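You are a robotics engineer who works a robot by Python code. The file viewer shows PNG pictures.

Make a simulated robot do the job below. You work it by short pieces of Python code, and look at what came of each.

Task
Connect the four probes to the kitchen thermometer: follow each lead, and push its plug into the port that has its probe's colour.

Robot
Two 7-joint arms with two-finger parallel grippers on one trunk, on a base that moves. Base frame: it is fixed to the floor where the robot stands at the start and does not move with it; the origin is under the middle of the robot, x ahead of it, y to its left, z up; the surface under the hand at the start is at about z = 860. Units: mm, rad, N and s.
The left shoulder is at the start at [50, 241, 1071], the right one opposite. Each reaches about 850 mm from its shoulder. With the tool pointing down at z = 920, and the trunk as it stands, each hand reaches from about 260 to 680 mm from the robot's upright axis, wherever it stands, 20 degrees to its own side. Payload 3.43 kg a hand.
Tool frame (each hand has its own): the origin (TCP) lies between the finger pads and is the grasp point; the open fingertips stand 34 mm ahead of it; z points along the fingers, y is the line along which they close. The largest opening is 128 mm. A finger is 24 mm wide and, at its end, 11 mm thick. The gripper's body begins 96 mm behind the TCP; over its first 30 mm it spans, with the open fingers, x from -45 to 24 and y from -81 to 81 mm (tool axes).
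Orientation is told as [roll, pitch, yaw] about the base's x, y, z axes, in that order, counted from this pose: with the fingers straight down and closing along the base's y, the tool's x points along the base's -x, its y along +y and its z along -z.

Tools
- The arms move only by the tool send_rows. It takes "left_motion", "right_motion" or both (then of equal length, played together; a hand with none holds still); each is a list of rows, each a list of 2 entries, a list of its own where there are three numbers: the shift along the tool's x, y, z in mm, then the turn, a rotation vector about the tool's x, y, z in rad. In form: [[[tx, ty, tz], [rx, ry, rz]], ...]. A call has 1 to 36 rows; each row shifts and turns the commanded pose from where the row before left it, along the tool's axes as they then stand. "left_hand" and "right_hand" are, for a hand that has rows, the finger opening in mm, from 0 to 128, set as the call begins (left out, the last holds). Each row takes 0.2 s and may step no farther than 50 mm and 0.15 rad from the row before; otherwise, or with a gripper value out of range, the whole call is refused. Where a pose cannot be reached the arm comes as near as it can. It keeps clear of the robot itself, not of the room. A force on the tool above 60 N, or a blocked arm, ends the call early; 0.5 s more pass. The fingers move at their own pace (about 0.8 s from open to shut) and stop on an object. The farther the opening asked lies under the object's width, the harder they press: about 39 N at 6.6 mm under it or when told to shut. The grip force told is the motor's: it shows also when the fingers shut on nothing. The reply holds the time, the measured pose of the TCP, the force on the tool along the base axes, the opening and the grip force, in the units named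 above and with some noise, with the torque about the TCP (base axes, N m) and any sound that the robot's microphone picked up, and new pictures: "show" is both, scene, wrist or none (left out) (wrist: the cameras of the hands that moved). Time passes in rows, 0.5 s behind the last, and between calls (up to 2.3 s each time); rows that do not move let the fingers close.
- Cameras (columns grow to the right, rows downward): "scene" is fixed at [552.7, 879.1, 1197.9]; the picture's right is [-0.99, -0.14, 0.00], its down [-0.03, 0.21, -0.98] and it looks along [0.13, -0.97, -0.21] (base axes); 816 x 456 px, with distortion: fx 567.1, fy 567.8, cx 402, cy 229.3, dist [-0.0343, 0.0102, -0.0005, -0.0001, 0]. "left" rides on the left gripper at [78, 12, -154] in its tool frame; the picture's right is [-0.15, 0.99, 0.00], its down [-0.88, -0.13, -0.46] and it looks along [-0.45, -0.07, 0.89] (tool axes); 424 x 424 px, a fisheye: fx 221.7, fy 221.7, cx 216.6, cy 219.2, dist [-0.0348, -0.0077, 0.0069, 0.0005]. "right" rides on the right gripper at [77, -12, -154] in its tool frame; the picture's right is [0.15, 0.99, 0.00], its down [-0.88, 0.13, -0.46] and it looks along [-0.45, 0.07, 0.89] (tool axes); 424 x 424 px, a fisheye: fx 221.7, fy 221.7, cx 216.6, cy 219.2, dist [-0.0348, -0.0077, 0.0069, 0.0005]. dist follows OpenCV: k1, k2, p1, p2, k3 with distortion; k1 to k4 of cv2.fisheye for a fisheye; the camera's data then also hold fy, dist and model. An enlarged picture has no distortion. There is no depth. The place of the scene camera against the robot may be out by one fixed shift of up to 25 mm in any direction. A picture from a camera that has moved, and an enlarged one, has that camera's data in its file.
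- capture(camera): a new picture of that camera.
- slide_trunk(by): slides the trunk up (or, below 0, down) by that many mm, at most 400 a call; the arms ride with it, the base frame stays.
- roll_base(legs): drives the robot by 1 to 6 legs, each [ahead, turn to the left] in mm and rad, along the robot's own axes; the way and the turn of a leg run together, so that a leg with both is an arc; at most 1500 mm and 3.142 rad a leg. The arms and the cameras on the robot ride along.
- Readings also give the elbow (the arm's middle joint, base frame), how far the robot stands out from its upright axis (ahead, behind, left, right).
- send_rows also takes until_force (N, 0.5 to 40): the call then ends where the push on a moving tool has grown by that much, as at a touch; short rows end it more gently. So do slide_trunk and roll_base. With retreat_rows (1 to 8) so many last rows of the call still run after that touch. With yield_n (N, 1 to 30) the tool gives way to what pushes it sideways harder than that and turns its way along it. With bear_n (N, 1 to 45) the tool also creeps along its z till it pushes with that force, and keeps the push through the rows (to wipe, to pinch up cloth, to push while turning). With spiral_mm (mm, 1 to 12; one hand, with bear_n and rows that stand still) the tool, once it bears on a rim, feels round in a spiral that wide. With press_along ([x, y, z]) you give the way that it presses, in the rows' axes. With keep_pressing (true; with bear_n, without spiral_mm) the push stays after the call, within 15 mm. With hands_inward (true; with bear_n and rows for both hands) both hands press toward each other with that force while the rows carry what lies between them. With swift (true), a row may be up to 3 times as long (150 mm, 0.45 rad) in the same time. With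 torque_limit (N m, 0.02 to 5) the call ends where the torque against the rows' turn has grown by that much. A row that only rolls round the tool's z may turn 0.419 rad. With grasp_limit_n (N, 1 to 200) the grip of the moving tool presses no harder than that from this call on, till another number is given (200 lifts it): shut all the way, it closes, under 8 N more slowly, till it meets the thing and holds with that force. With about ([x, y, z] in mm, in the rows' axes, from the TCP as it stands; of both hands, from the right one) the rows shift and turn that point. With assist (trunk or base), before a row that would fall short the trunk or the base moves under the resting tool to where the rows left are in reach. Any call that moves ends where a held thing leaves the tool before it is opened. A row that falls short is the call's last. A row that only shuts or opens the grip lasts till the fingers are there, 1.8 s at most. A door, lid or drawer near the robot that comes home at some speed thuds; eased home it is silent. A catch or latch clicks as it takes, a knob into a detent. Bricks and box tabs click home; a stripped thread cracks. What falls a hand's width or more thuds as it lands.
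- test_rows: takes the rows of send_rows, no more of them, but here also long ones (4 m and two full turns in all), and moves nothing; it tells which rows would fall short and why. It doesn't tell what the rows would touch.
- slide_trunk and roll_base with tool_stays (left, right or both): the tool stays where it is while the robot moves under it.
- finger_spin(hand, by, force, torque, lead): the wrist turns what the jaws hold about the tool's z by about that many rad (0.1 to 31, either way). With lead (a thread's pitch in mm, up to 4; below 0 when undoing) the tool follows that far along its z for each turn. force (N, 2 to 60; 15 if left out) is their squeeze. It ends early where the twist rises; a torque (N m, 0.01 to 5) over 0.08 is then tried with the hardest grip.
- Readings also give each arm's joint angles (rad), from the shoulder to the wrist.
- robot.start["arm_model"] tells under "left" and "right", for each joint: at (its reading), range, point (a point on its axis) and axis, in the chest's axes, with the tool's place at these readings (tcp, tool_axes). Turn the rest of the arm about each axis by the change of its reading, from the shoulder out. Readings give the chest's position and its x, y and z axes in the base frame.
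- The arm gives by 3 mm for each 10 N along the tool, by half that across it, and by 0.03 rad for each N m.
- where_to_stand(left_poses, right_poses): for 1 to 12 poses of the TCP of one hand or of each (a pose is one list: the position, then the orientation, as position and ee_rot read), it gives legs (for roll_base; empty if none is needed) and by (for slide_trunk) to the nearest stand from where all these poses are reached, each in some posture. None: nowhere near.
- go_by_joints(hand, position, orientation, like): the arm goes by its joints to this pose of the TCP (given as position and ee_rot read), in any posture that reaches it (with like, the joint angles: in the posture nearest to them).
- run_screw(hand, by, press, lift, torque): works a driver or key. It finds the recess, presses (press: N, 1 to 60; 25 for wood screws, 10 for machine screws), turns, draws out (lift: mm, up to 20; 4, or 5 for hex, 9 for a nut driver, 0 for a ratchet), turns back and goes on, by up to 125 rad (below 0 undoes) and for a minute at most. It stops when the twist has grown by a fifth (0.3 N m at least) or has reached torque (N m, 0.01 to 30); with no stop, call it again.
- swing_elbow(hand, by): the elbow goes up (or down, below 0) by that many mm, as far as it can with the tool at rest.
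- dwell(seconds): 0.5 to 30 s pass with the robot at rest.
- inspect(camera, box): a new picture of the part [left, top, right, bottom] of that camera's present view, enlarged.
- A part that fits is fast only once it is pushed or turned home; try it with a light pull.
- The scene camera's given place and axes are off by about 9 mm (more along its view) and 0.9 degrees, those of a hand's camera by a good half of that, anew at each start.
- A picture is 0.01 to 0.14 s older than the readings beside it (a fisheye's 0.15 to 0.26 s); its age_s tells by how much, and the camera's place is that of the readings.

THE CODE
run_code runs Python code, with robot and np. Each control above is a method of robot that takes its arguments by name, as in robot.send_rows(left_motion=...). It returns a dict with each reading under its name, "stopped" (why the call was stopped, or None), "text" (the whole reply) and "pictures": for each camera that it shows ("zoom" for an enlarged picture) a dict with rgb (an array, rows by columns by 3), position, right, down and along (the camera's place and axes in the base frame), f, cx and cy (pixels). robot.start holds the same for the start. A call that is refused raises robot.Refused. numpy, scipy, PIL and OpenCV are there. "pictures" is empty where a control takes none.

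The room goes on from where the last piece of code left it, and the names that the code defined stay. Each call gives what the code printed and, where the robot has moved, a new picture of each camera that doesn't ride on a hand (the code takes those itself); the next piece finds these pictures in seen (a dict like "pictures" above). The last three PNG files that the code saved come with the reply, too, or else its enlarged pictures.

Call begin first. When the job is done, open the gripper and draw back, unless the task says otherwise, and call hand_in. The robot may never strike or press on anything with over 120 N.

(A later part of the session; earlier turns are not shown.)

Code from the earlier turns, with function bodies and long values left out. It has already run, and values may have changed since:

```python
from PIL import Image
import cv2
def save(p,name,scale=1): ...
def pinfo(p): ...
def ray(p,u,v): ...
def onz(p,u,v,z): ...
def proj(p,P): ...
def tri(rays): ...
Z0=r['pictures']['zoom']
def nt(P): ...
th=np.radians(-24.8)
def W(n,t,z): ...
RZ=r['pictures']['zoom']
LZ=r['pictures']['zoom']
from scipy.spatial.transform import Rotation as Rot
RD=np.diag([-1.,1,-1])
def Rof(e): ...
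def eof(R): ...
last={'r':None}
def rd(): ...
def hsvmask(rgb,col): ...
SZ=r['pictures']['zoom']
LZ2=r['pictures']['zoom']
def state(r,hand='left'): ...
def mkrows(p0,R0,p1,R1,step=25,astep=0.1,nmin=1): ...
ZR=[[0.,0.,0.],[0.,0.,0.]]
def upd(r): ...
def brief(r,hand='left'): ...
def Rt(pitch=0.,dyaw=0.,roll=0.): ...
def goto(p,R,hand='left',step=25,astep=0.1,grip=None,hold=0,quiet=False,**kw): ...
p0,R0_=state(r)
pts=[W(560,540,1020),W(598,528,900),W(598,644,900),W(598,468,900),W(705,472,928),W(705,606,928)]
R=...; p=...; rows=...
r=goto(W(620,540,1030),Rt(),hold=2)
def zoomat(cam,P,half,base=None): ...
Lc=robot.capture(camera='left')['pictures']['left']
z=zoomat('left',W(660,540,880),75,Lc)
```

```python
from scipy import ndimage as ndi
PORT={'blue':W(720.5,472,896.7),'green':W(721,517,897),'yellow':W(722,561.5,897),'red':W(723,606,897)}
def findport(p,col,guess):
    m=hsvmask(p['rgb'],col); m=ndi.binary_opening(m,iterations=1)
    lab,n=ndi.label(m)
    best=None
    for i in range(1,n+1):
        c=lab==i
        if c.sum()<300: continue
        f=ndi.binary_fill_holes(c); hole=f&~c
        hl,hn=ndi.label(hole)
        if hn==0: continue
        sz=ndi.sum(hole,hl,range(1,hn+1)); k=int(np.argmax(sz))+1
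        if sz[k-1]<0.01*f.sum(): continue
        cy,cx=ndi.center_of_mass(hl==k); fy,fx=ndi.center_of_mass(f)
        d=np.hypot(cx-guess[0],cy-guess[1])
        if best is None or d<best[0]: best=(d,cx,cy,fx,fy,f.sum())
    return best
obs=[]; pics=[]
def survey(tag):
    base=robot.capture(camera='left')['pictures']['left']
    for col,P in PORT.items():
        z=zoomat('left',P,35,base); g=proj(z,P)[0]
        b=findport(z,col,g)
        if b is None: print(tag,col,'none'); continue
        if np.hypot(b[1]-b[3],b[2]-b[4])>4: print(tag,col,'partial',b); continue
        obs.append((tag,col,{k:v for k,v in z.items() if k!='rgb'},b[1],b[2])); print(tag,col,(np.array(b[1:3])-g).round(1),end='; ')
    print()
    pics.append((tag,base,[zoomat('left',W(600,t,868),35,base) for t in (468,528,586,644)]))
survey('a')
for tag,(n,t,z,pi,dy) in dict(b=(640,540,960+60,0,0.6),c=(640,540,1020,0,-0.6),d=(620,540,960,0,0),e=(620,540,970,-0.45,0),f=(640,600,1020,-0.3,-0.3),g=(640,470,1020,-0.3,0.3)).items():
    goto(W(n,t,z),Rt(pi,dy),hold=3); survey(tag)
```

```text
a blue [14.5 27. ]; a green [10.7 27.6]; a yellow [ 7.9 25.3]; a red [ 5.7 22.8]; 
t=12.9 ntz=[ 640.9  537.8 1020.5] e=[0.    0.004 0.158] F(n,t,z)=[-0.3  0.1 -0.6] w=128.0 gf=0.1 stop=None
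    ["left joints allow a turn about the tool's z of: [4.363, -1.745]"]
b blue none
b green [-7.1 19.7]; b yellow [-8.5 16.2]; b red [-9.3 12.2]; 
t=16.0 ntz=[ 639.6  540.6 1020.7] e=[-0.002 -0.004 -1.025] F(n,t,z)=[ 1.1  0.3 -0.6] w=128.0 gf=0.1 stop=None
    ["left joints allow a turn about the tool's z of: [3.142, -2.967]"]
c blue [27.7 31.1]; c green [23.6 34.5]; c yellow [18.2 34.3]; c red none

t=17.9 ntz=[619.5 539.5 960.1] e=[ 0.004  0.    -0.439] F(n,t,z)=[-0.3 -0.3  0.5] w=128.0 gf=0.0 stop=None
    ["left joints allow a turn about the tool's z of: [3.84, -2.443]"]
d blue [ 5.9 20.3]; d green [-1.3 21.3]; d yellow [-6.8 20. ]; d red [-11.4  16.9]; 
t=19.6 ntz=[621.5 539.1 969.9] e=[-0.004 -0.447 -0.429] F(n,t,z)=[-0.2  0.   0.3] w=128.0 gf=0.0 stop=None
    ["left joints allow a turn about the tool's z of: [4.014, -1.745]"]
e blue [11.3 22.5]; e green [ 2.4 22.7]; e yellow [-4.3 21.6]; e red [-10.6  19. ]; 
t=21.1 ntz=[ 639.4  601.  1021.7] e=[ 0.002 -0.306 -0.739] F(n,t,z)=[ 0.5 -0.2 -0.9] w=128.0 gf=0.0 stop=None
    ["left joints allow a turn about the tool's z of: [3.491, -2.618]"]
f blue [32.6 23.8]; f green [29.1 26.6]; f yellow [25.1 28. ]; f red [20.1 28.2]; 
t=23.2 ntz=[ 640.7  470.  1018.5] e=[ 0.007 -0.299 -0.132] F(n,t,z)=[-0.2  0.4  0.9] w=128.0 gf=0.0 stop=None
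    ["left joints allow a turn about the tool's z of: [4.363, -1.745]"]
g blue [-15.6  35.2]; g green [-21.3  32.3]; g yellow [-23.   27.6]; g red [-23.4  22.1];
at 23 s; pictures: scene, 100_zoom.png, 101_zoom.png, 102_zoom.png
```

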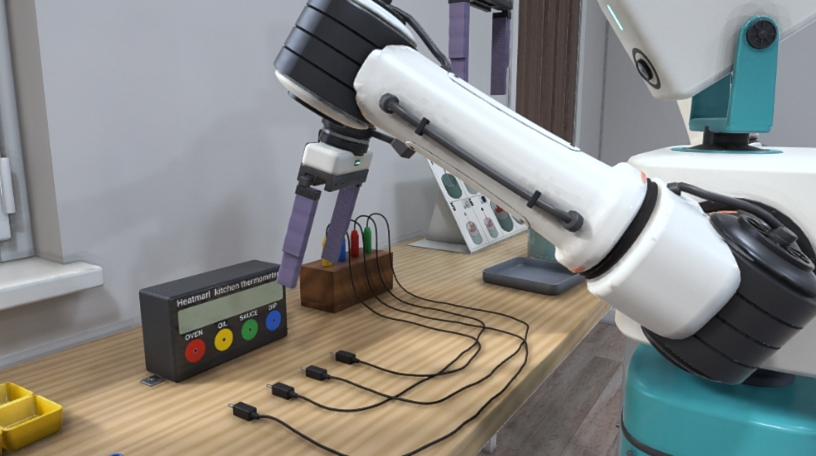

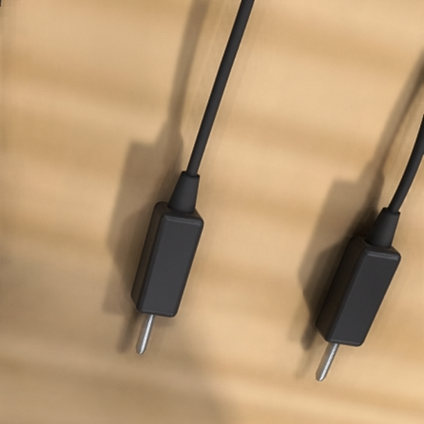

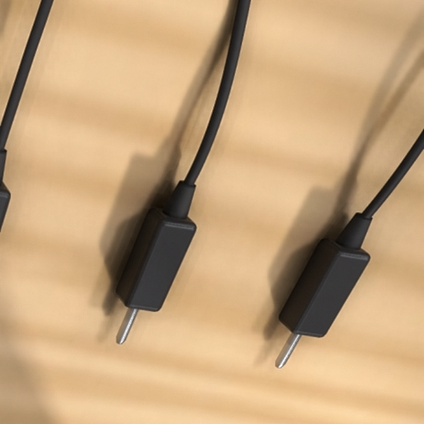

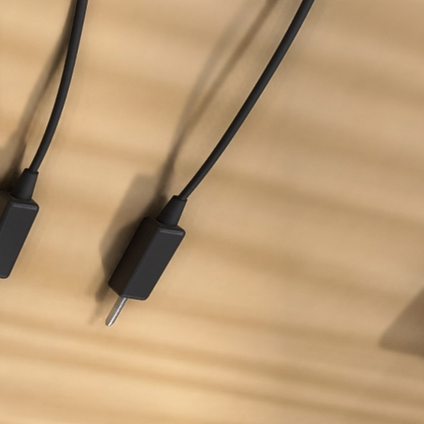

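```python
from scipy.optimize import least_squares
def corr(p,c):
    q=dict(p); M=np.stack([p['right'],p['down'],p['along']],1).astype(float)
    q['position']=np.array(p['position'],float)+M@c[:3]
    M2=M@Rot.from_rotvec(c[3:6]).as_matrix()
    q['right'],q['down'],q['along']=M2[:,0],M2[:,1],M2[:,2]
    return q
cols=list(PORT)
def res(x):
    out=[]
    for tag,col,p,u,v in obs:
        P=x[6+3*cols.index(col):][:3]
        out+=list((proj(corr(p,x[:6]),P)[0]-[u,v])/1.5)
    out+=list(x[:3]/3)+list(x[3:6]/0.006)
    return np.array(out)
x0=np.r_[np.zeros(6),np.concatenate([PORT[c] for c in cols])]
s=least_squares(res,x0); CL=s.x[:6]; print(CL[:3],CL[3:]*1000)
print((s.fun[:-6]*1.5).reshape(-1,2).round(1).T)
cov=np.linalg.inv(s.jac.T@s.jac); print(np.sqrt(np.diag(cov)))
PORTF={c:s.x[6+3*i:9+3*i] for i,c in enumerate(cols)}
for c in cols: print(c,nt(PORTF[c]))
d=PORTF['red']-PORTF['blue']; print('yaw',np.degrees(np.arctan2(-d[0],d[1])),np.linalg.norm(d)/3)
im=np.vstack([np.hstack([z['rgb'] for z in pc[2]]) for pc in pics if pc[0] in 'ade'])
Image.fromarray(im.astype(np.uint8)).save('z0.png')
```

```text
[  3.178  -0.729 -14.72 ] [ -5.118 -22.795  -1.876]
[[-4.6 -5.  -5.1 -5.4 -1.9 -2.1 -2.6 -1.2 -1.2 -0.2  2.2  1.6  1.   0.7
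   2.1  2.2  1.8  2.1  1.9  1.6  0.8  0.5  0.6  2.1  3.3  3.9]
 [-0.3 -0.7  0.1  0.3  2.3  2.4  2.5  1.4  0.7  0.7 -0.9 -1.  -0.8  0.1
   0.  -0.2 -0.8 -1.3  1.7  1.4  1.   0.3 -1.6 -2.5 -2.6 -2.1]]
[1.045 1.215 0.663 0.003 0.003 0.002 0.484 0.483 0.795 0.419 0.397 0.793
 0.437 0.368 0.798 0.544 0.396 0.82 ]
blue [732.99  464.285 895.909]
green [733.239 511.126 895.553]
yellow [733.772 557.798 895.039]
red [734.646 604.394 894.139]
yaw -25.477304036137447 46.7099430620728
at 23 s; pictures: z0.png
```

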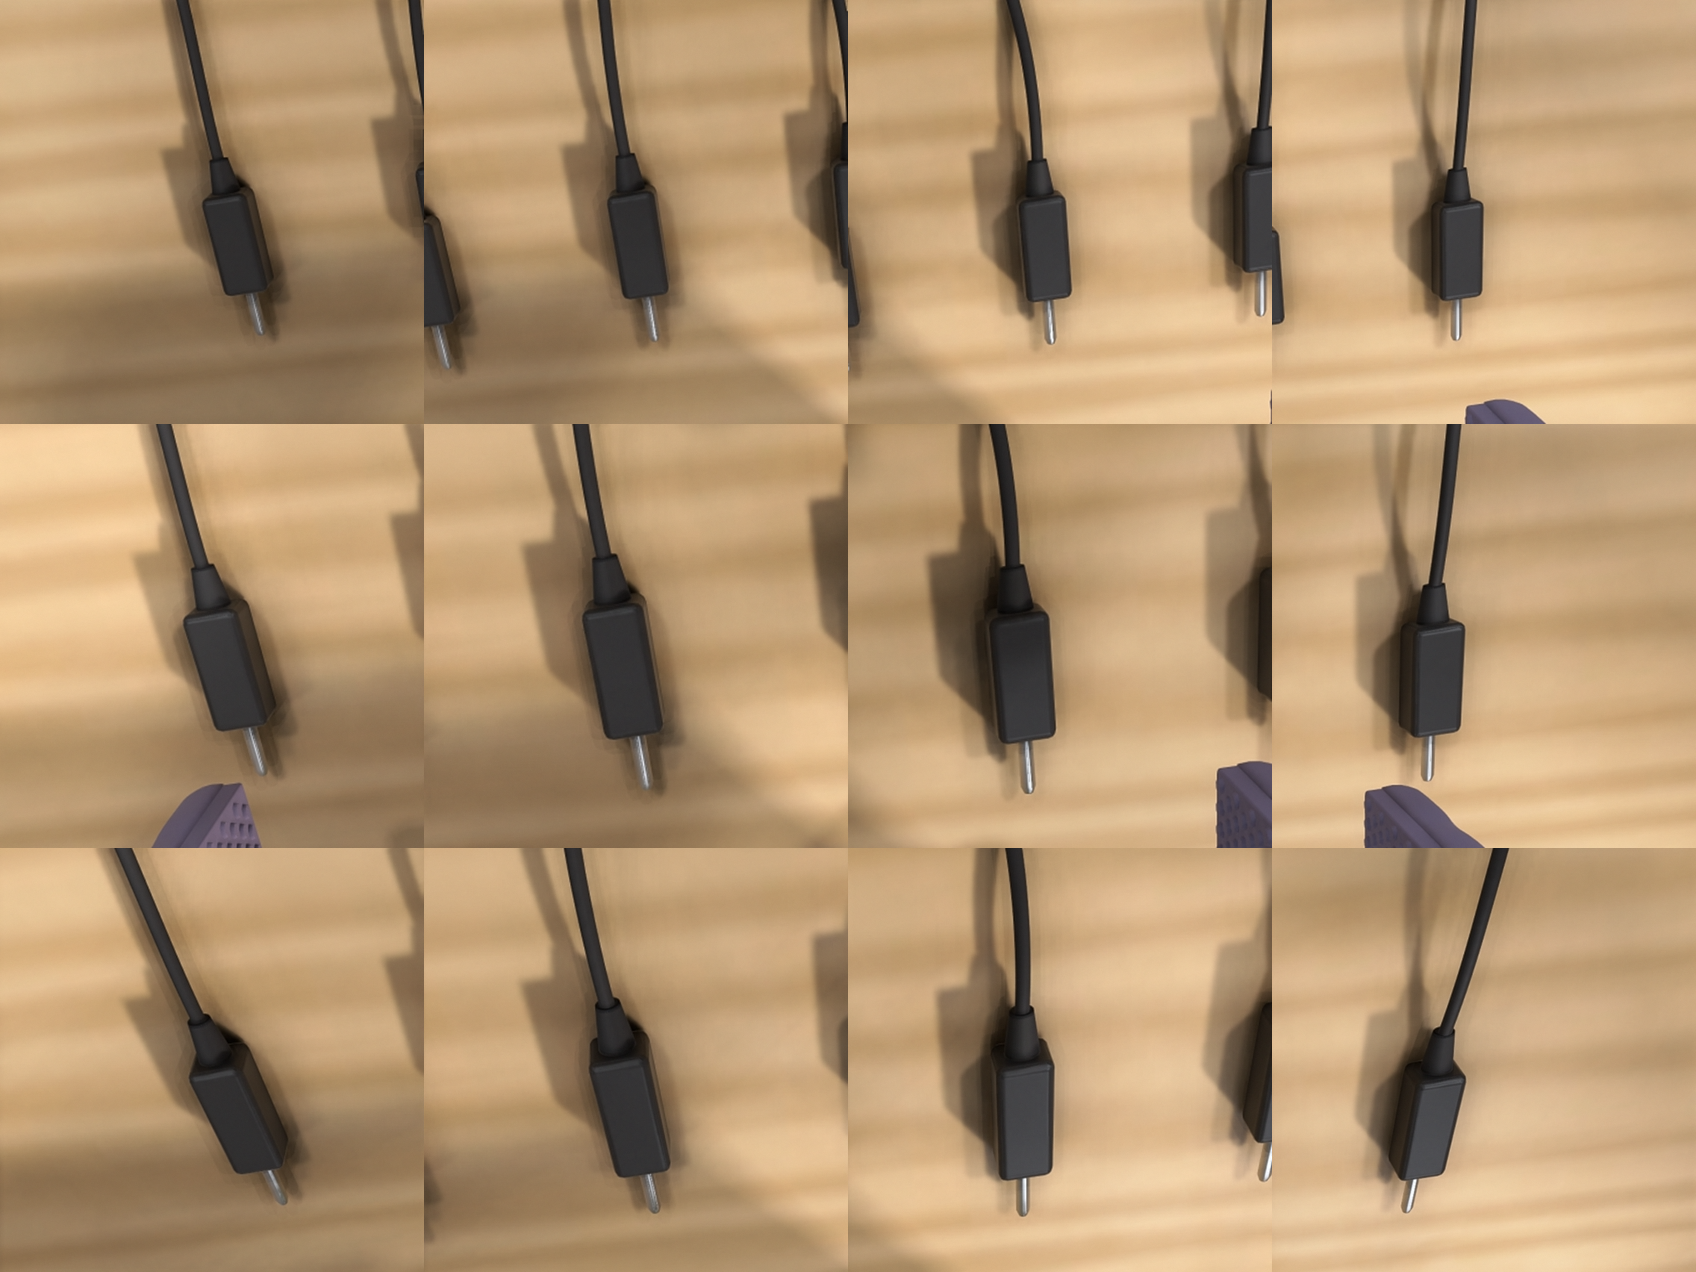

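```python
r=goto(W(600,528,980),Rt(0,-0.01),hold=3)
base=robot.capture(camera='left')['pictures']['left']
p,R=state(r)
for k in range(3):
    b=robot.capture(camera='left')['pictures']['left']; print(b['position'],b['along'],R.T@(b['position']-p))
ims=[];FZ=[]
for sy in (-1,1):
    z=zoomat('left',p+R@np.array([0,sy*64,30]),35,base); FZ.append(z)
    im=cv2.resize(np.asarray(z['rgb']).astype(np.uint8),None,fx=2,fy=2,interpolation=cv2.INTER_CUBIC)
    for sx in (-12,12):
        for q,c in ((z,(255,0,0)),(corr(z,CL),(0,255,0))):
            u,v=proj(q,p+R@np.array([sx,sy*64,34]))[0]; print(sy,sx,u*2,v*2); cv2.circle(im,(int(u*2),int(v*2)),3,c,-1)
    ims.append(im)
Image.fromarray(np.hstack(ims)).save('z0.png')
survey('h')
```

```text
t=24.9 ntz=[600.  528.3 979.2] e=[-0.004 -0.002 -0.446] F(n,t,z)=[ 0.8  0.  -0.4] w=128.0 gf=0.1 stop=None
    ["left joints allow a turn about the tool's z of: [3.84, -2.443]"]
[ 699.6  272.6 1132.9] [ 0.379 -0.259 -0.889] [  79.15    10.94  -153.904]
[ 699.6  272.6 1132.9] [ 0.379 -0.259 -0.889] [  79.15    10.94  -153.904]
[ 699.6  272.6 1132.9] [ 0.379 -0.259 -0.889] [  79.15    10.94  -153.904]
-1 -12 503.1357397771101 531.2265375281083
-1 -12 571.2118309826466 522.2756409296906
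-1 12 426.65124027558613 287.93935834082606
-1 12 501.42986285983443 297.00967177885866
1 -12 374.2349385260884 555.9504285939666
1 -12 349.1952150704958 561.43617037025
1 12 374.17973051510137 300.55051007113934
1 12 345.6417334436985 323.0543717668157
h blue partial (np.float64(16.888480908269173), np.float64(224.34586466165413), np.float64(214.11654135338347), np.float64(225.66513233601842), np.float64(209.04852320675104), np.int64(5214))
h green partial (np.float64(16.069714306343187), np.float64(208.6120996441281), np.float64(216.90035587188612), np.float64(208.5950486295314), np.float64(211.93280282935456), np.int64(5655))
h yellow partial (np.float64(15.308691467300482), np.float64(190.79584775086505), np.float64(213.14532871972318), np.float64(189.87096207865167), np.float64(208.46225421348313), np.int64(5696))
h red partial (np.float64(14.722334760740793), np.float64(179.27196652719664), np.float64(205.64435146443515), np.float64(177.16666666666666), np.float64(201.30208333333334), np.int64(4992))
at 25 s; pictures: scene, z0.png
```

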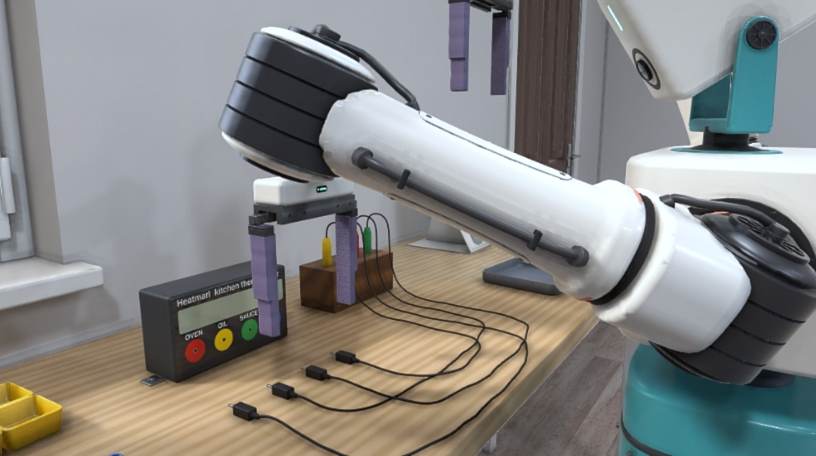

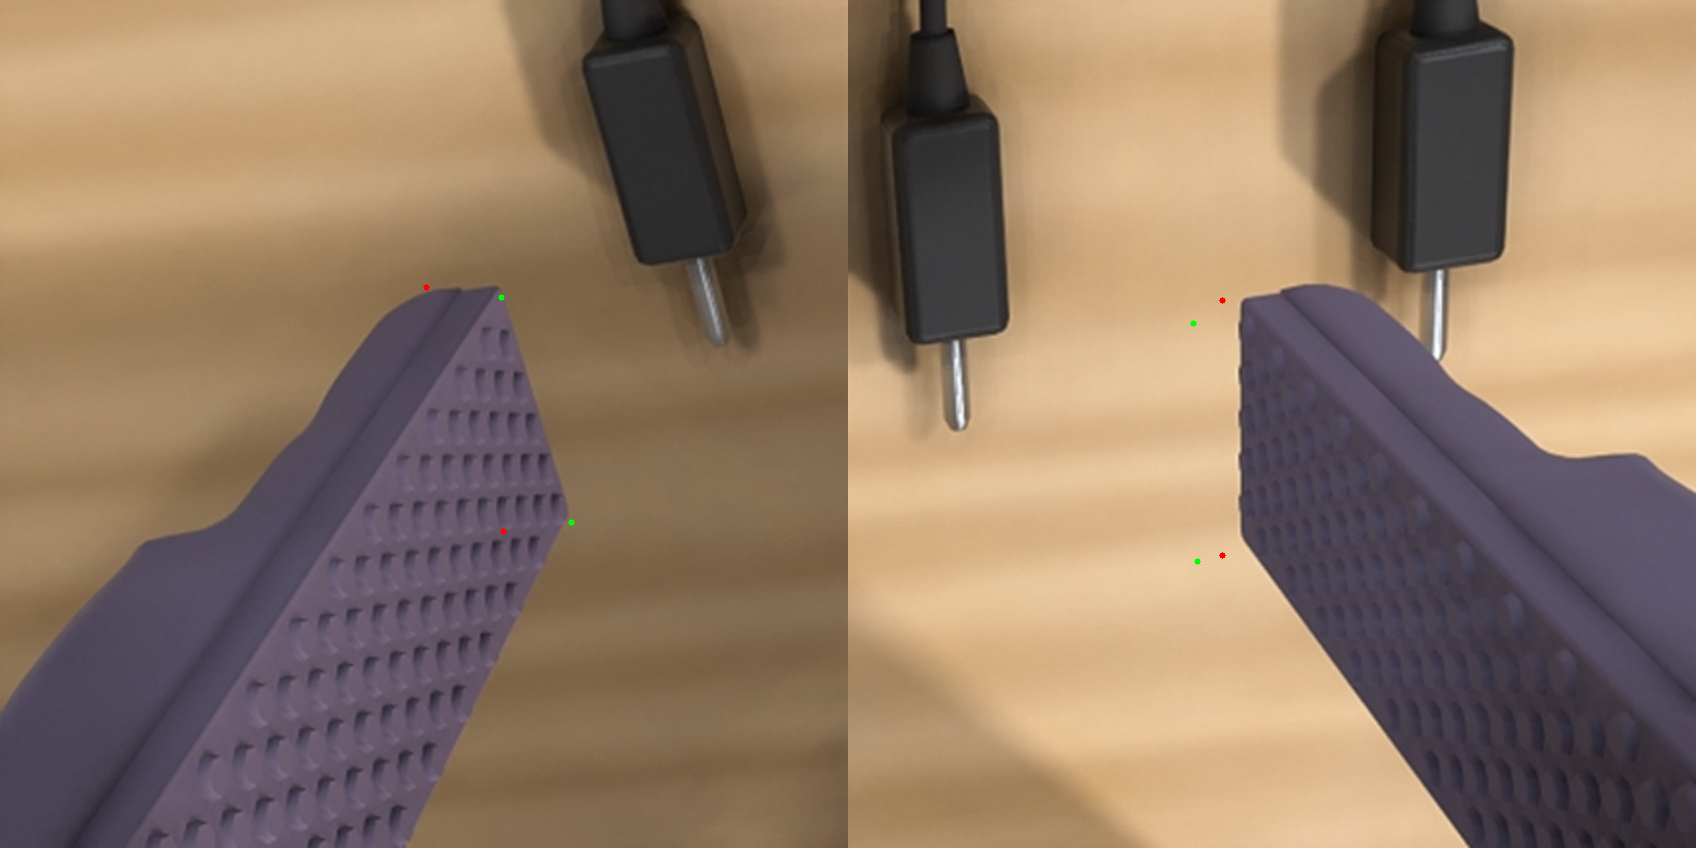

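```python
# nominal camera in the tool frame
def camtool(hand):
    pp=robot.start['pictures'].get(hand)
    return pp
al=np.array([-0.45,-0.07,0.89]); 
# mean nominal mount from several readings
Ms=[];Ps=[]
for k in range(6):
    r=upd(robot.dwell(seconds=0.5)); b=robot.capture(camera='left')['pictures']['left']; p,R=state(r)
    Ms.append(R.T@np.stack([b['right'],b['down'],b['along']],1)); Ps.append(R.T@(b['position']-p)); print(p,r['left_ee_rot'],b['position'],b['along'])
print(np.array(Ps)); MC=Rot.from_matrix(Ms).mean().as_matrix(); PC=np.mean(Ps,0); print(MC,PC)
```

```text
[766.3 227.8 979.3] [-0.004, -0.002, -0.446] [ 699.6  272.5 1133. ] [ 0.379 -0.258 -0.888]
[766.3 227.7 979.4] [-0.004, -0.002, -0.446] [ 699.5  272.4 1133. ] [ 0.38  -0.258 -0.888]
[766.3 227.7 979.3] [-0.004, -0.002, -0.446] [ 699.5  272.4 1133. ] [ 0.38  -0.258 -0.888]
[766.3 227.8 979.3] [-0.004, -0.002, -0.446] [ 699.5  272.5 1133. ] [ 0.38  -0.258 -0.888]
[766.3 227.8 979.3] [-0.004, -0.002, -0.446] [ 699.6  272.5 1133. ] [ 0.38  -0.258 -0.888]
[766.3 227.8 979.3] [-0.004, -0.002, -0.446] [ 699.5  272.5 1133. ] [ 0.38  -0.258 -0.888]
[[  79.15    10.94  -153.904]
 [  79.24    10.897 -153.804]
 [  79.24    10.897 -153.904]
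 [  79.24    10.897 -153.904]
 [  79.15    10.94  -153.904]
 [  79.24    10.897 -153.904]]
[[-0.144 -0.88  -0.452]
 [ 0.99  -0.129 -0.066]
 [-0.    -0.457  0.89 ]] [  79.21    10.911 -153.887]
at 28 s; pictures: scene
```

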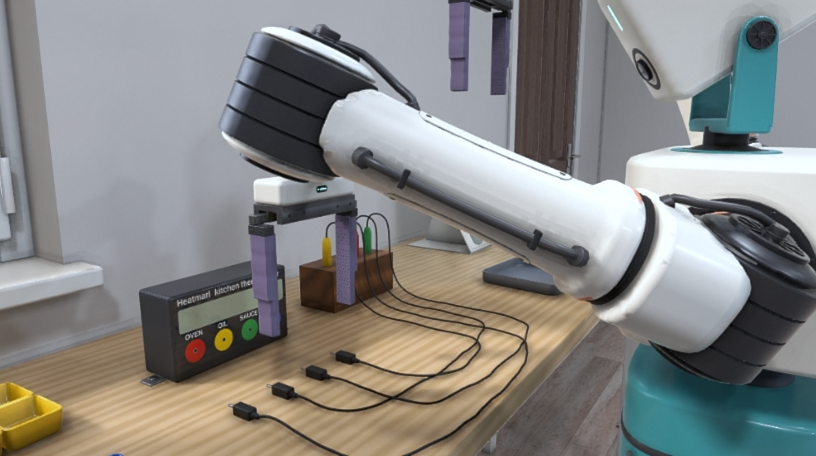

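```python
p,R=state(last['r'])
fobs=[(FZ[0],p+R@np.array([12,-64,34]),499/2,287/2),(FZ[0],p+R@np.array([-12,-64,34]),570/2,518/2),(FZ[1],p+R@np.array([12,64,34]),395/2,300/2),(FZ[1],p+R@np.array([-12,64,34]),394/2,538/2)]
PD={pc[0]:pc for pc in pics}
tips={'a':[(261,336),(655,341),(1051,345),(1457,341)],'d':[(264,776),(647,790),(1029,794),(1428,781)],'e':[(284,1204),(656,1214),(1023,1217),(1408,1213)]}
tobs=[]
for ri,tag in enumerate('ade'):
    for k,(u,v) in enumerate(tips[tag]): tobs.append((tag,k,PD[tag][2][k],u-424*k,v-424*ri))
tobs+= [('g',1,PD['g'][2][1],140,353),('g',2,PD['g'][2][2],120,344),('g',3,PD['g'][2][3],108,325)]
tags='abcdefg'
def res(x):
    out=[];c=x[:6];nu=x[30:].reshape(-1,6)
    for tag,col,p,u,v in obs:
        P=x[6+3*cols.index(col):][:3]
        out+=list((proj(corr(p,c+nu[tags.index(tag)]),P)[0]-[u,v])/0.7)
    for tag,k,p,u,v in tobs:
        out+=list((proj(corr(p,c+nu[tags.index(tag)]),x[18+3*k:21+3*k])[0]-[u,v])/1.5)
    for p,P,u,v in fobs: out+=list((proj(corr(p,c),P)[0]-[u,v])/np.array([4,5]))
    out+=list(c[:3]/3.5)+list(c[3:6]/0.007)
    out+=list((nu/np.array([.8,.8,.8,.002,.002,.002])).ravel())
    return np.array(out)
x0=np.r_[np.zeros(6),np.concatenate([PORT[c] for c in cols]),np.concatenate([W(630,t,868) for t in (468,528,586,644)]),np.zeros(42)]
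s=least_squares(res,x0,x_scale=np.r_[[1]*3,[.003]*3,[1]*24,([1]*3+[.003]*3)*7]); CL=s.x[:6]; print(CL[:3],CL[3:]*1000)
no=2*len(obs); nt_=2*len(tobs)
print((s.fun[:no]*.7).reshape(-1,2).round(1).T); print((s.fun[no:no+nt_]*1.5).reshape(-1,2).round(1).T); print(s.fun[no+nt_:no+nt_+8])
print(s.x[30:].reshape(-1,6)*[1,1,1,1000,1000,1000])
cov=np.linalg.inv(s.jac.T@s.jac); print(np.sqrt(np.diag(cov))[:30])
PORTF={c:s.x[6+3*i:9+3*i] for i,c in enumerate(cols)}
for c in cols: print(c,nt(PORTF[c]))
TIP=[s.x[18+3*k:21+3*k] for k in range(4)]
for P in TIP: print(nt(P))
d=PORTF['red']-PORTF['blue']; print('yaw',np.degrees(np.arctan2(-d[0],d[1])),np.linalg.norm(d)/3)
d=TIP[3]-TIP[0]; print('yaw',np.degrees(np.arctan2(-d[0],d[1])),np.linalg.norm(d)/3)
```

```text
[-2.969  0.871 -7.713] [-1.954 -5.62   1.631]
[[ 0.2 -0.   0.  -0.3 -0.1  0.  -0.1 -0.2 -0.1  0.4  0.3  0.2 -0.1 -0.1
  -0.1  0.1 -0.1  0.2 -0.1  0.2 -0.2 -0.  -0.2 -0.2  0.2  0.2]
 [-0.1 -0.2  0.3 -0.  -0.1 -0.1  0.2 -0.  -0.1  0.1  0.3  0.1 -0.2  0.1
  -0.1  0.3  0.1 -0.   0.   0.2  0.1 -0.3  0.  -0.3 -0.3  0.1]]
[[ 0.4 -0.1 -0.5 -0.2 -0.9 -0.4  0.2  0.6  0.6 -0.3  0.2 -0.9  0.8 -0.1
   0.5]
 [ 0.1  1.  -0.4 -0.1 -0.  -0.7  0.1  0.2 -0.2 -0.8 -0.2 -0.6  1.1  0.5
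   0.7]]
[ 0.141 -0.376  0.167 -0.028 -0.279  0.02  -0.148  0.866]
[[-0.958  0.226  0.806 -0.401 -1.978 -0.101]
 [-0.902  0.198 -0.211 -0.542 -1.885  0.483]
 [ 0.442 -0.055 -0.309  0.214  0.866  0.532]
 [ 0.811  0.556 -0.345 -0.859  1.398 -1.047]
 [ 0.338 -0.362 -0.334 -0.008  0.938 -0.383]
 [-0.468  0.005 -0.107 -0.201 -1.019 -0.715]
 [ 0.695 -0.844 -0.117  2.091  1.397  1.045]]
[0.966 1.022 1.057 0.004 0.004 0.004 0.996 0.988 1.634 0.992 0.821 1.6
 1.045 0.727 1.595 1.156 0.723 1.624 0.863 1.155 2.129 0.816 0.719 1.777
 0.94  0.654 1.857 1.185 0.815 2.055]
blue [732.541 465.445 895.871]
green [733.007 511.044 895.741]
yellow [733.421 556.686 895.672]
red [734.146 602.36  895.221]
[629.722 460.202 867.119]
[629.803 519.759 868.127]
[630.685 579.037 867.669]
[631.462 638.895 866.712]
yaw -25.471747812507253 45.641952851010416
yaw -25.358076266591127 59.56722808085405
at 28 s; pictures: none, as the robot has not moved
```

```python
th=np.radians(-25.4); N=np.array([np.cos(th),np.sin(th),0]); T=np.array([-np.sin(th),np.cos(th),0])
for c in cols: print(c,nt(PORTF[c]))
for P in TIP: print(nt(P))
q=corr(PD['d'][2][1],CL+s.x[30:].reshape(-1,6)[3])
for u,v in [(583,612),(641,604),(605,741),(661,734)]: print(nt(onz(q,u-424,v-424,875)))
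tp=nt(TIP[1])
r=goto(W(tp[0]-31,tp[1],930),Rt(),grip=40,hold=4)
def lookL(P,half=35,name='z0.png',marks=()):
    base=robot.capture(camera='left')['pictures']['left']
    z=zoomat('left',P,half,corr(base,CL)); q=corr(z,CL)
    im=cv2.resize(np.asarray(z['rgb']).astype(np.uint8),None,fx=2,fy=2,interpolation=cv2.INTER_CUBIC)
    for M in marks:
        u,v=proj(q,M)[0]; cv2.drawMarker(im,(int(round(u*2+.5)),int(round(v*2+.5))),(255,0,255),cv2.MARKER_CROSS,9,1)
    Image.fromarray(im).save(name); return q
SOFF=np.zeros(3)
def lookS(P,half=68,name='z1.png'):
    z=zoomat('scene',np.array(P)+SOFF,half); save(z,name,1.5); return z
p,R=state(r)
q=lookL(W(tp[0]-25,tp[1],875),40,marks=[TIP[1],W(tp[0]-31,tp[1],875)])
z=lookS(W(tp[0]-25,tp[1],885))
```

```text
blue [727.627 473.091 895.871]
green [727.615 518.692 895.741]
yellow [727.551 564.335 895.672]
red [727.798 610.015 895.221]
[624.868 466.771 867.119]
[624.325 526.325 868.127]
[624.587 585.61  867.669]
[624.737 645.473 866.712]
[583.006 520.881 875.   ]
[583.131 532.605 875.   ]
[609.978 520.273 875.   ]
[610.178 532.139 875.   ]
t=29.2 ntz=[592.8 526.7 930. ] e=[ 0.003  0.003 -0.439] F(n,t,z)=[-0.3  0.3 -1.2] w=40.2 gf=0.0 stop=None
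    ["left joints allow a turn about the tool's z of: [4.014, -2.269]"]
at 29 s; pictures: scene, z0.png, z1.png
```

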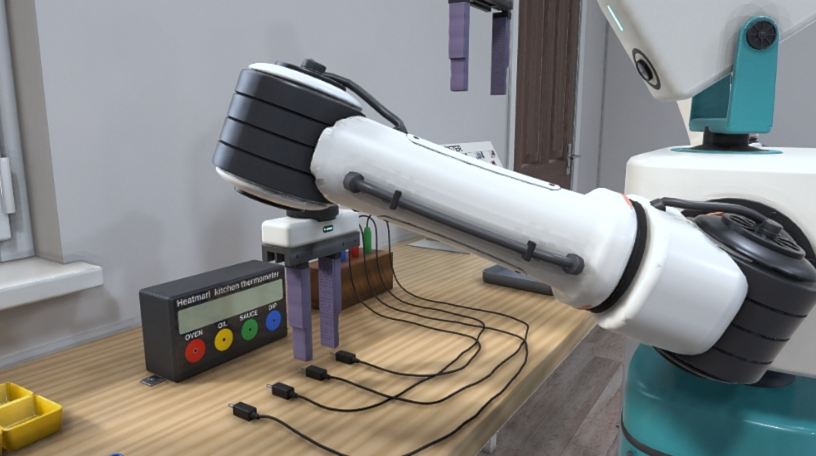

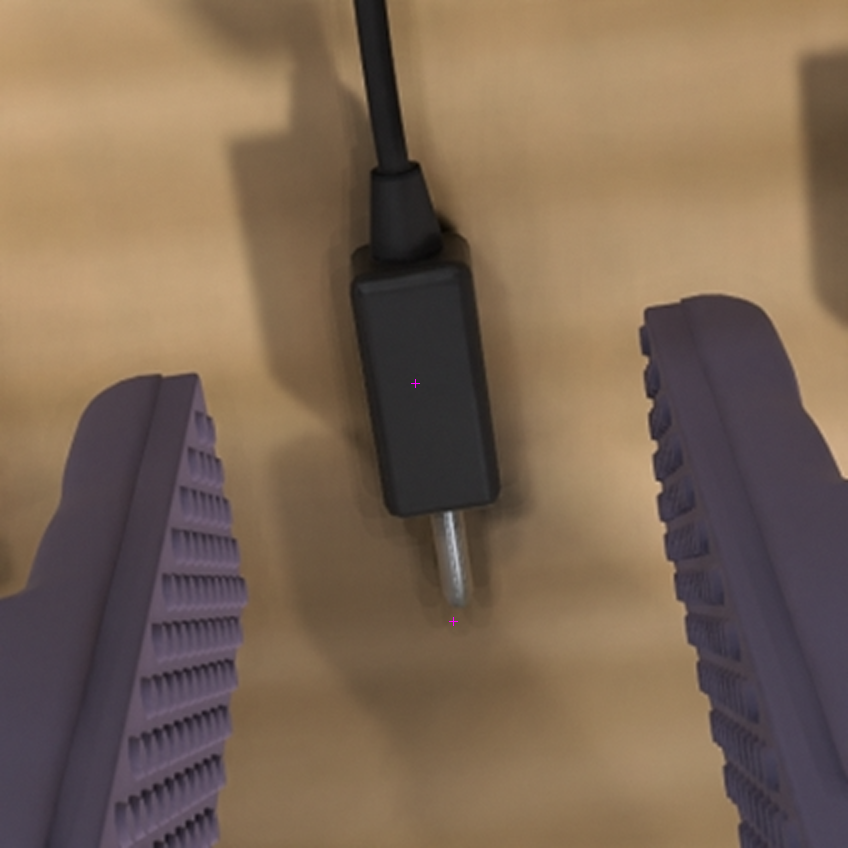

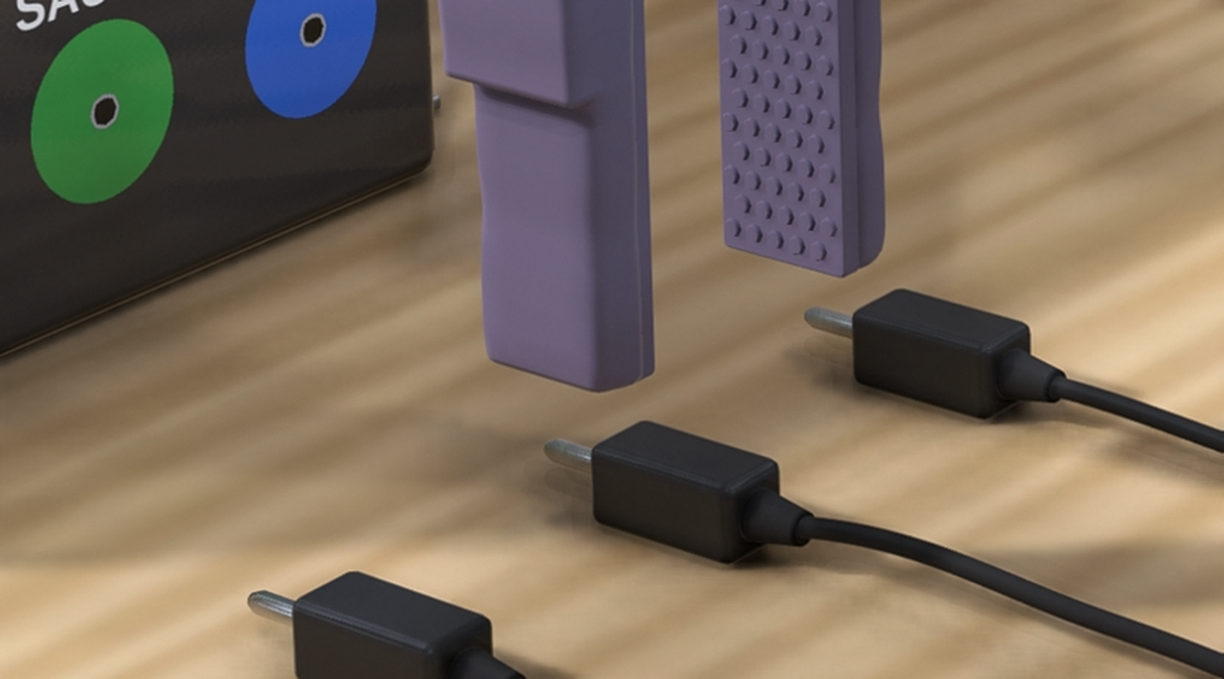

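```python
r=goto(W(593.5,526.5,903),Rt(),step=10,hold=1)
r=goto(W(593.5,526.5,890),Rt(),step=1.0,until_force=3)
p,R=state(r)
z=lookS(W(tp[0]-25,tp[1],875))
```

```text
t=30.2 ntz=[593.5 526.5 902.8] e=[-0.003 -0.002 -0.446] F(n,t,z)=[-0.1 -0.8 -0.2] w=40.2 gf=0.1 stop=None
    ["left joints allow a turn about the tool's z of: [3.84, -2.269]"]
t=33.2 ntz=[593.  526.8 894.1] e=[-0.003 -0.002 -0.446] F(n,t,z)=[-1.   0.6 -0.2] w=40.2 gf=0.0 stop=stopped in row 12 (left hand): the force on the tool changed by as much as was asked; the commanded pose now lies on the row's line, as far along as the tool got
    ["left joints allow a turn about the tool's z of: [4.014, -2.094]", "stopped in row 12 (left hand): the force on the tool changed by as much as was asked; the commanded pose now lies on the row's line, as far along as the tool got"]
at 33 s; pictures: scene, z1.png
```

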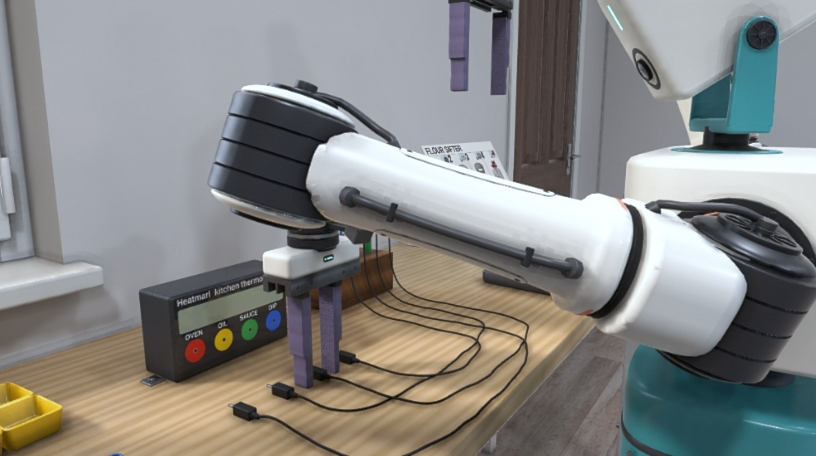

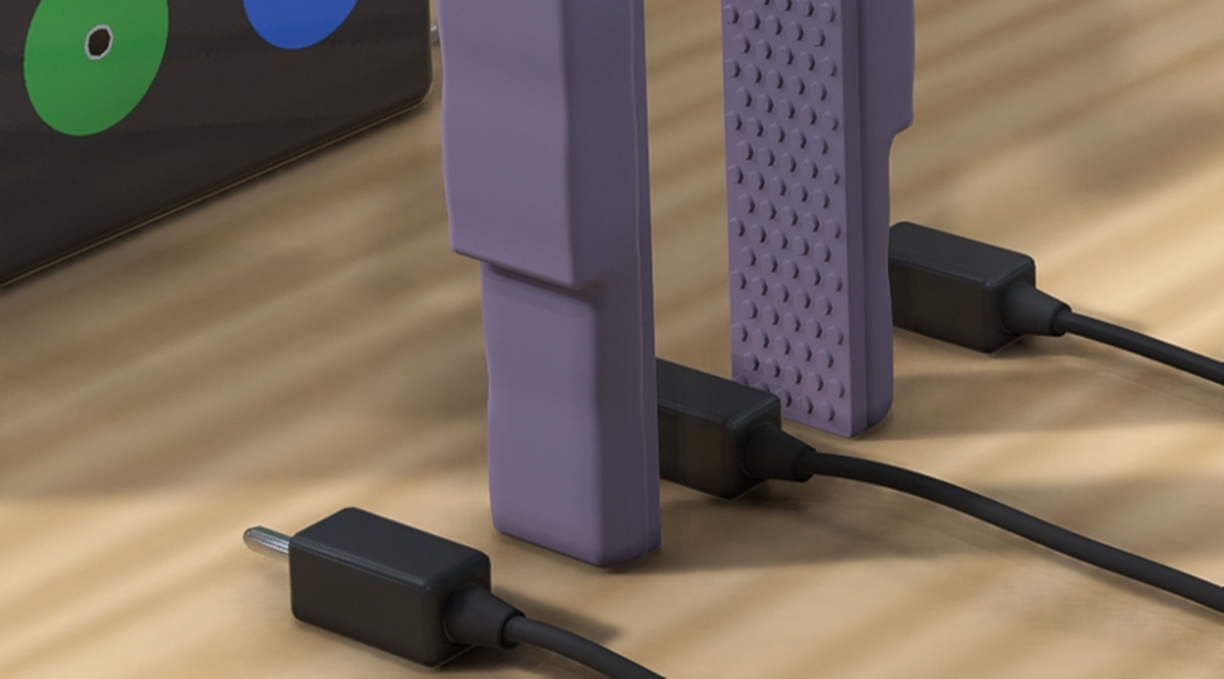

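```python
def shift(dn=0,dt=0,dz=0,step=25,hold=0,grip=None,rot=None,quiet=False,nmin=1,**kw):
    p,R=state(last['r']); d=N*dn+T*dt+np.array([0,0,dz])
    R1=R if rot is None else Rot.from_rotvec(N*rot[0]+T*rot[1]+np.array([0,0,rot[2]])).as_matrix()@R
    rows=mkrows(p,R,p+d,R1,step,0.1,nmin)+[ZR]*hold
    a={'left_motion':rows}
    if grip is not None: a['left_hand']=grip
    r=upd(robot.send_rows(**a,**kw))
    if not quiet: brief(r)
    return r
def to(n=None,t=None,z=None,**kw):
    c=nt(state(last['r'])[0])
    return shift(0 if n is None else n-c[0],0 if t is None else t-c[1],0 if z is None else z-c[2],**kw)
def brief(r,hand='left'):
    p,R=state(r,hand); e=np.array(r[hand+'_ee_rot']); F=np.array(r[hand+'_contact_force'])
    print(f"t={r['time']} ntz={nt(p).round(1)} e={e} F(n,t,z)={nt(F).round(1)} M={nt(np.array(r[hand+'_wrist_torque'])).round(2)} w={r[hand+'_gripper_width']} gf={r[hand+'_finger_force']}")
    extra=[l for l in r['text'].split('\n') if not (l.startswith(('left_','right_','time','trunk travel','robot x','stands out','chest','left joints allow','right joints allow')))]
    if extra: print('   ',extra)
r=shift(dz=1.5,hold=1)
r=shift(grip=20,hold=2)
r=shift(grip=0,hold=5)
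p,R=state(r)
q=lookL(p+R@np.array([-8,0,26]),35)
z=lookS(W(tp[0]-25,tp[1],875))
```

```text
t=33.6 ntz=[593.3 526.1 895.3] e=[-0.005 -0.002 -0.446] F(n,t,z)=[-0.  -0.7  0.3] M=[-0.03 -0.    0.01] w=40.2 gf=0.1
t=34.8 ntz=[593.4 526.2 895.3] e=[-0.003 -0.001 -0.438] F(n,t,z)=[-1.   0.5  0.8] M=[ 0.01 -0.04 -0.01] w=19.7 gf=0.1
t=36.6 ntz=[593.4 526.2 895.3] e=[-0.003 -0.001 -0.438] F(n,t,z)=[0.5 0.4 0. ] M=[0.02 0.01 0.  ] w=11.7 gf=38.5
at 37 s; pictures: scene, z0.png, z1.png
```

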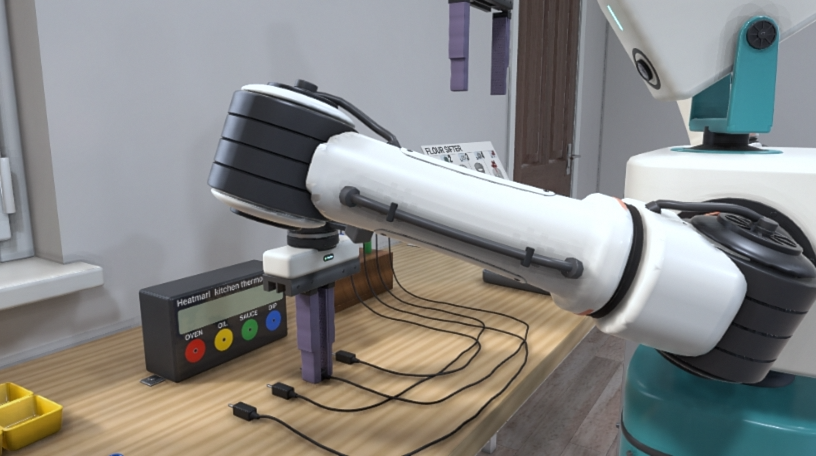

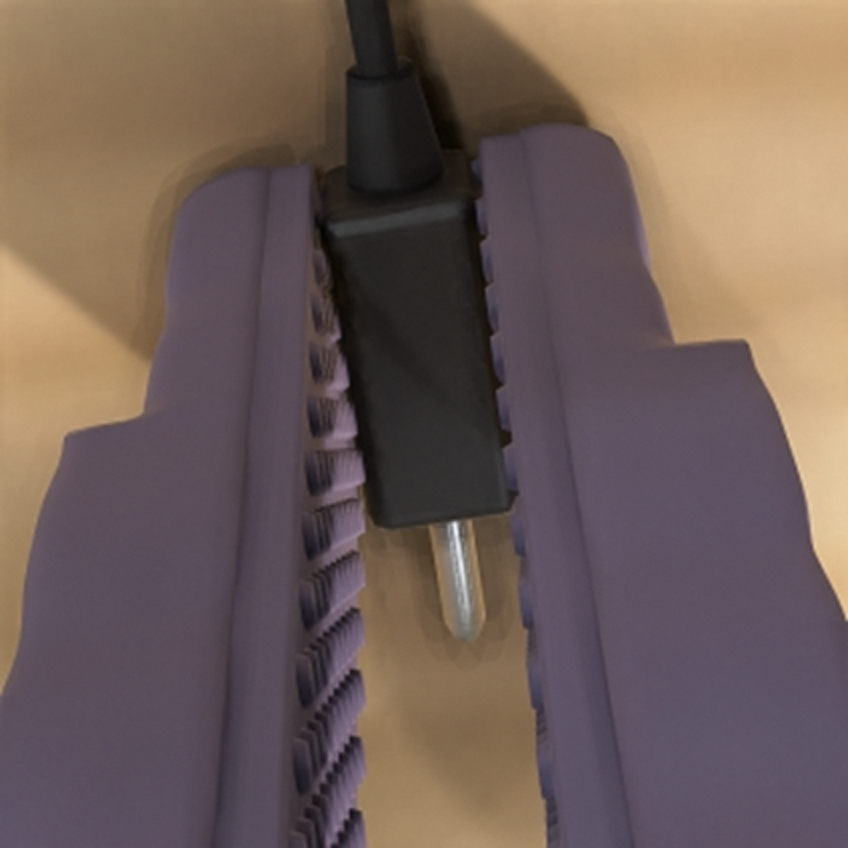

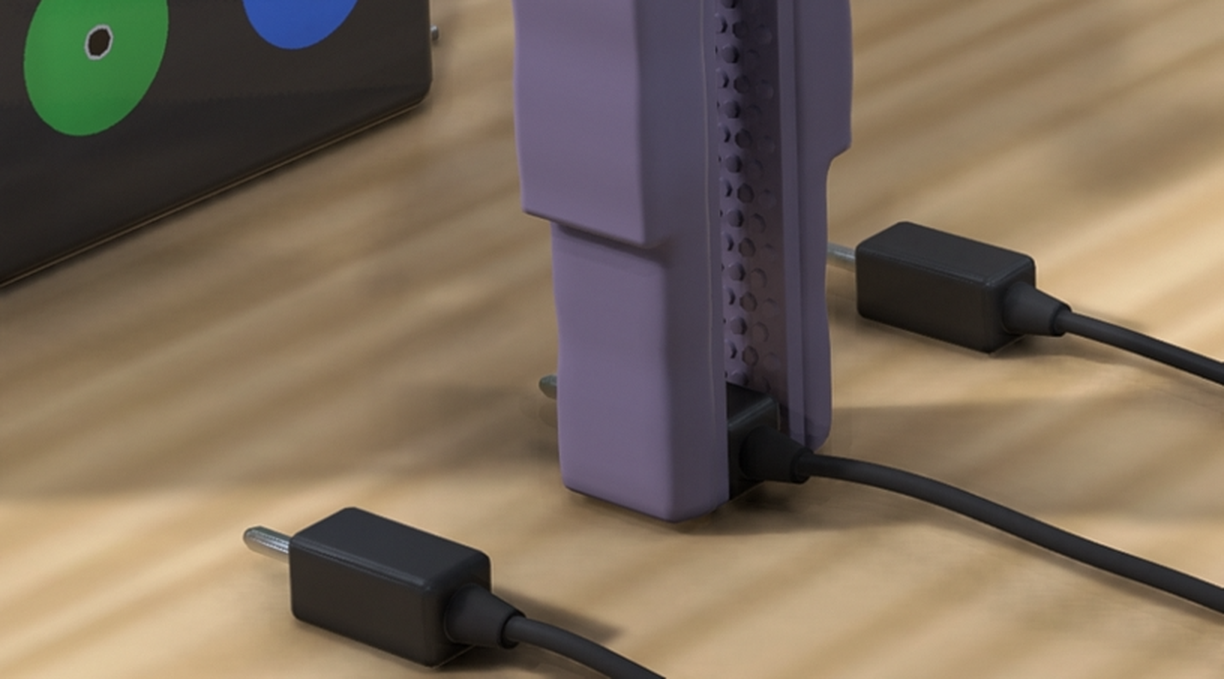

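```python
p,R=state(last['r'])
P=onz(q,468/2,641/2,868); tipT=R.T@(P-p); print(nt(P),tipT)
sob=[(SZ,PORTF['red'],157,301),(SZ,PORTF['yellow'],326,234),(SZ,PORTF['green'],481,174),(SZ,PORTF['blue'],621,119),(z,TIP[2],246/1.5,535/1.5),(z,TIP[1],540/1.5,383/1.5)]
def res2(c):
    out=[]
    for pp,P,u,v in sob: out+=list((proj(corr(pp,c),P)[0]-[u,v])/3)
    return np.r_[out,c[:3]/12,c[3:]/0.012]
s2=least_squares(res2,np.zeros(6),x_scale=[1,1,1,.002,.002,.002]); CS=s2.x; print(CS,s2.fun*3)
def lookS(P,half=68,name='z1.png',marks=()):
    base=robot.capture(camera='scene')['pictures']['scene']
    z=zoomat('scene',np.array(P),half,corr(base,CS)); q=corr(z,CS)
    im=cv2.resize(np.asarray(z['rgb']).astype(np.uint8),None,fx=2,fy=2,interpolation=cv2.INTER_CUBIC)
    for M in marks:
        u,v=proj(q,M)[0]; cv2.drawMarker(im,(int(round(u*2+.5)),int(round(v*2+.5))),(255,0,255),cv2.MARKER_CROSS,9,1)
    Image.fromarray(im).save(name); return q
def tip():
    p,R=state(last['r']); return p+R@tipT
def tipto(P,**kw):
    d=nt(P-tip()); return shift(*d,**kw)
r=shift(dz=30,step=8)
r=tipto(PORTF['green']-N*10,step=12,hold=3)
print(nt(tip()))
qL=lookL(PORTF['green']-N*10,35,marks=[tip(),PORTF['green']])
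qS=lookS(PORTF['green']-N*10,marks=[tip(),PORTF['green']])
```

```text
[621.971 527.01  868.   ] [-28.586   0.763  27.326]
[-7.525 -0.733  2.137  0.009 -0.004 -0.013] [ 0.382  1.708  1.312  0.436 -0.383 -0.272 -0.657 -0.73  -1.972  0.408
  1.273 -1.719 -1.881 -0.183  0.534  2.246 -0.952 -3.251]
t=37.8 ntz=[593.3 526.7 927. ] e=[-0.003 -0.001 -0.438] F(n,t,z)=[-0.5 -0.3  0.2] M=[-0.   -0.01  0.04] w=11.7 gf=39.1
t=40.3 ntz=[688.2 517.3 921.2] e=[-0.003 -0.001 -0.438] F(n,t,z)=[ 0.1 -0.6  0.3] M=[ 0.02  0.02 -0.01] w=11.7 gf=38.9
[716.843 518.147 893.9  ]
at 40 s; pictures: scene, z0.png, z1.png
```

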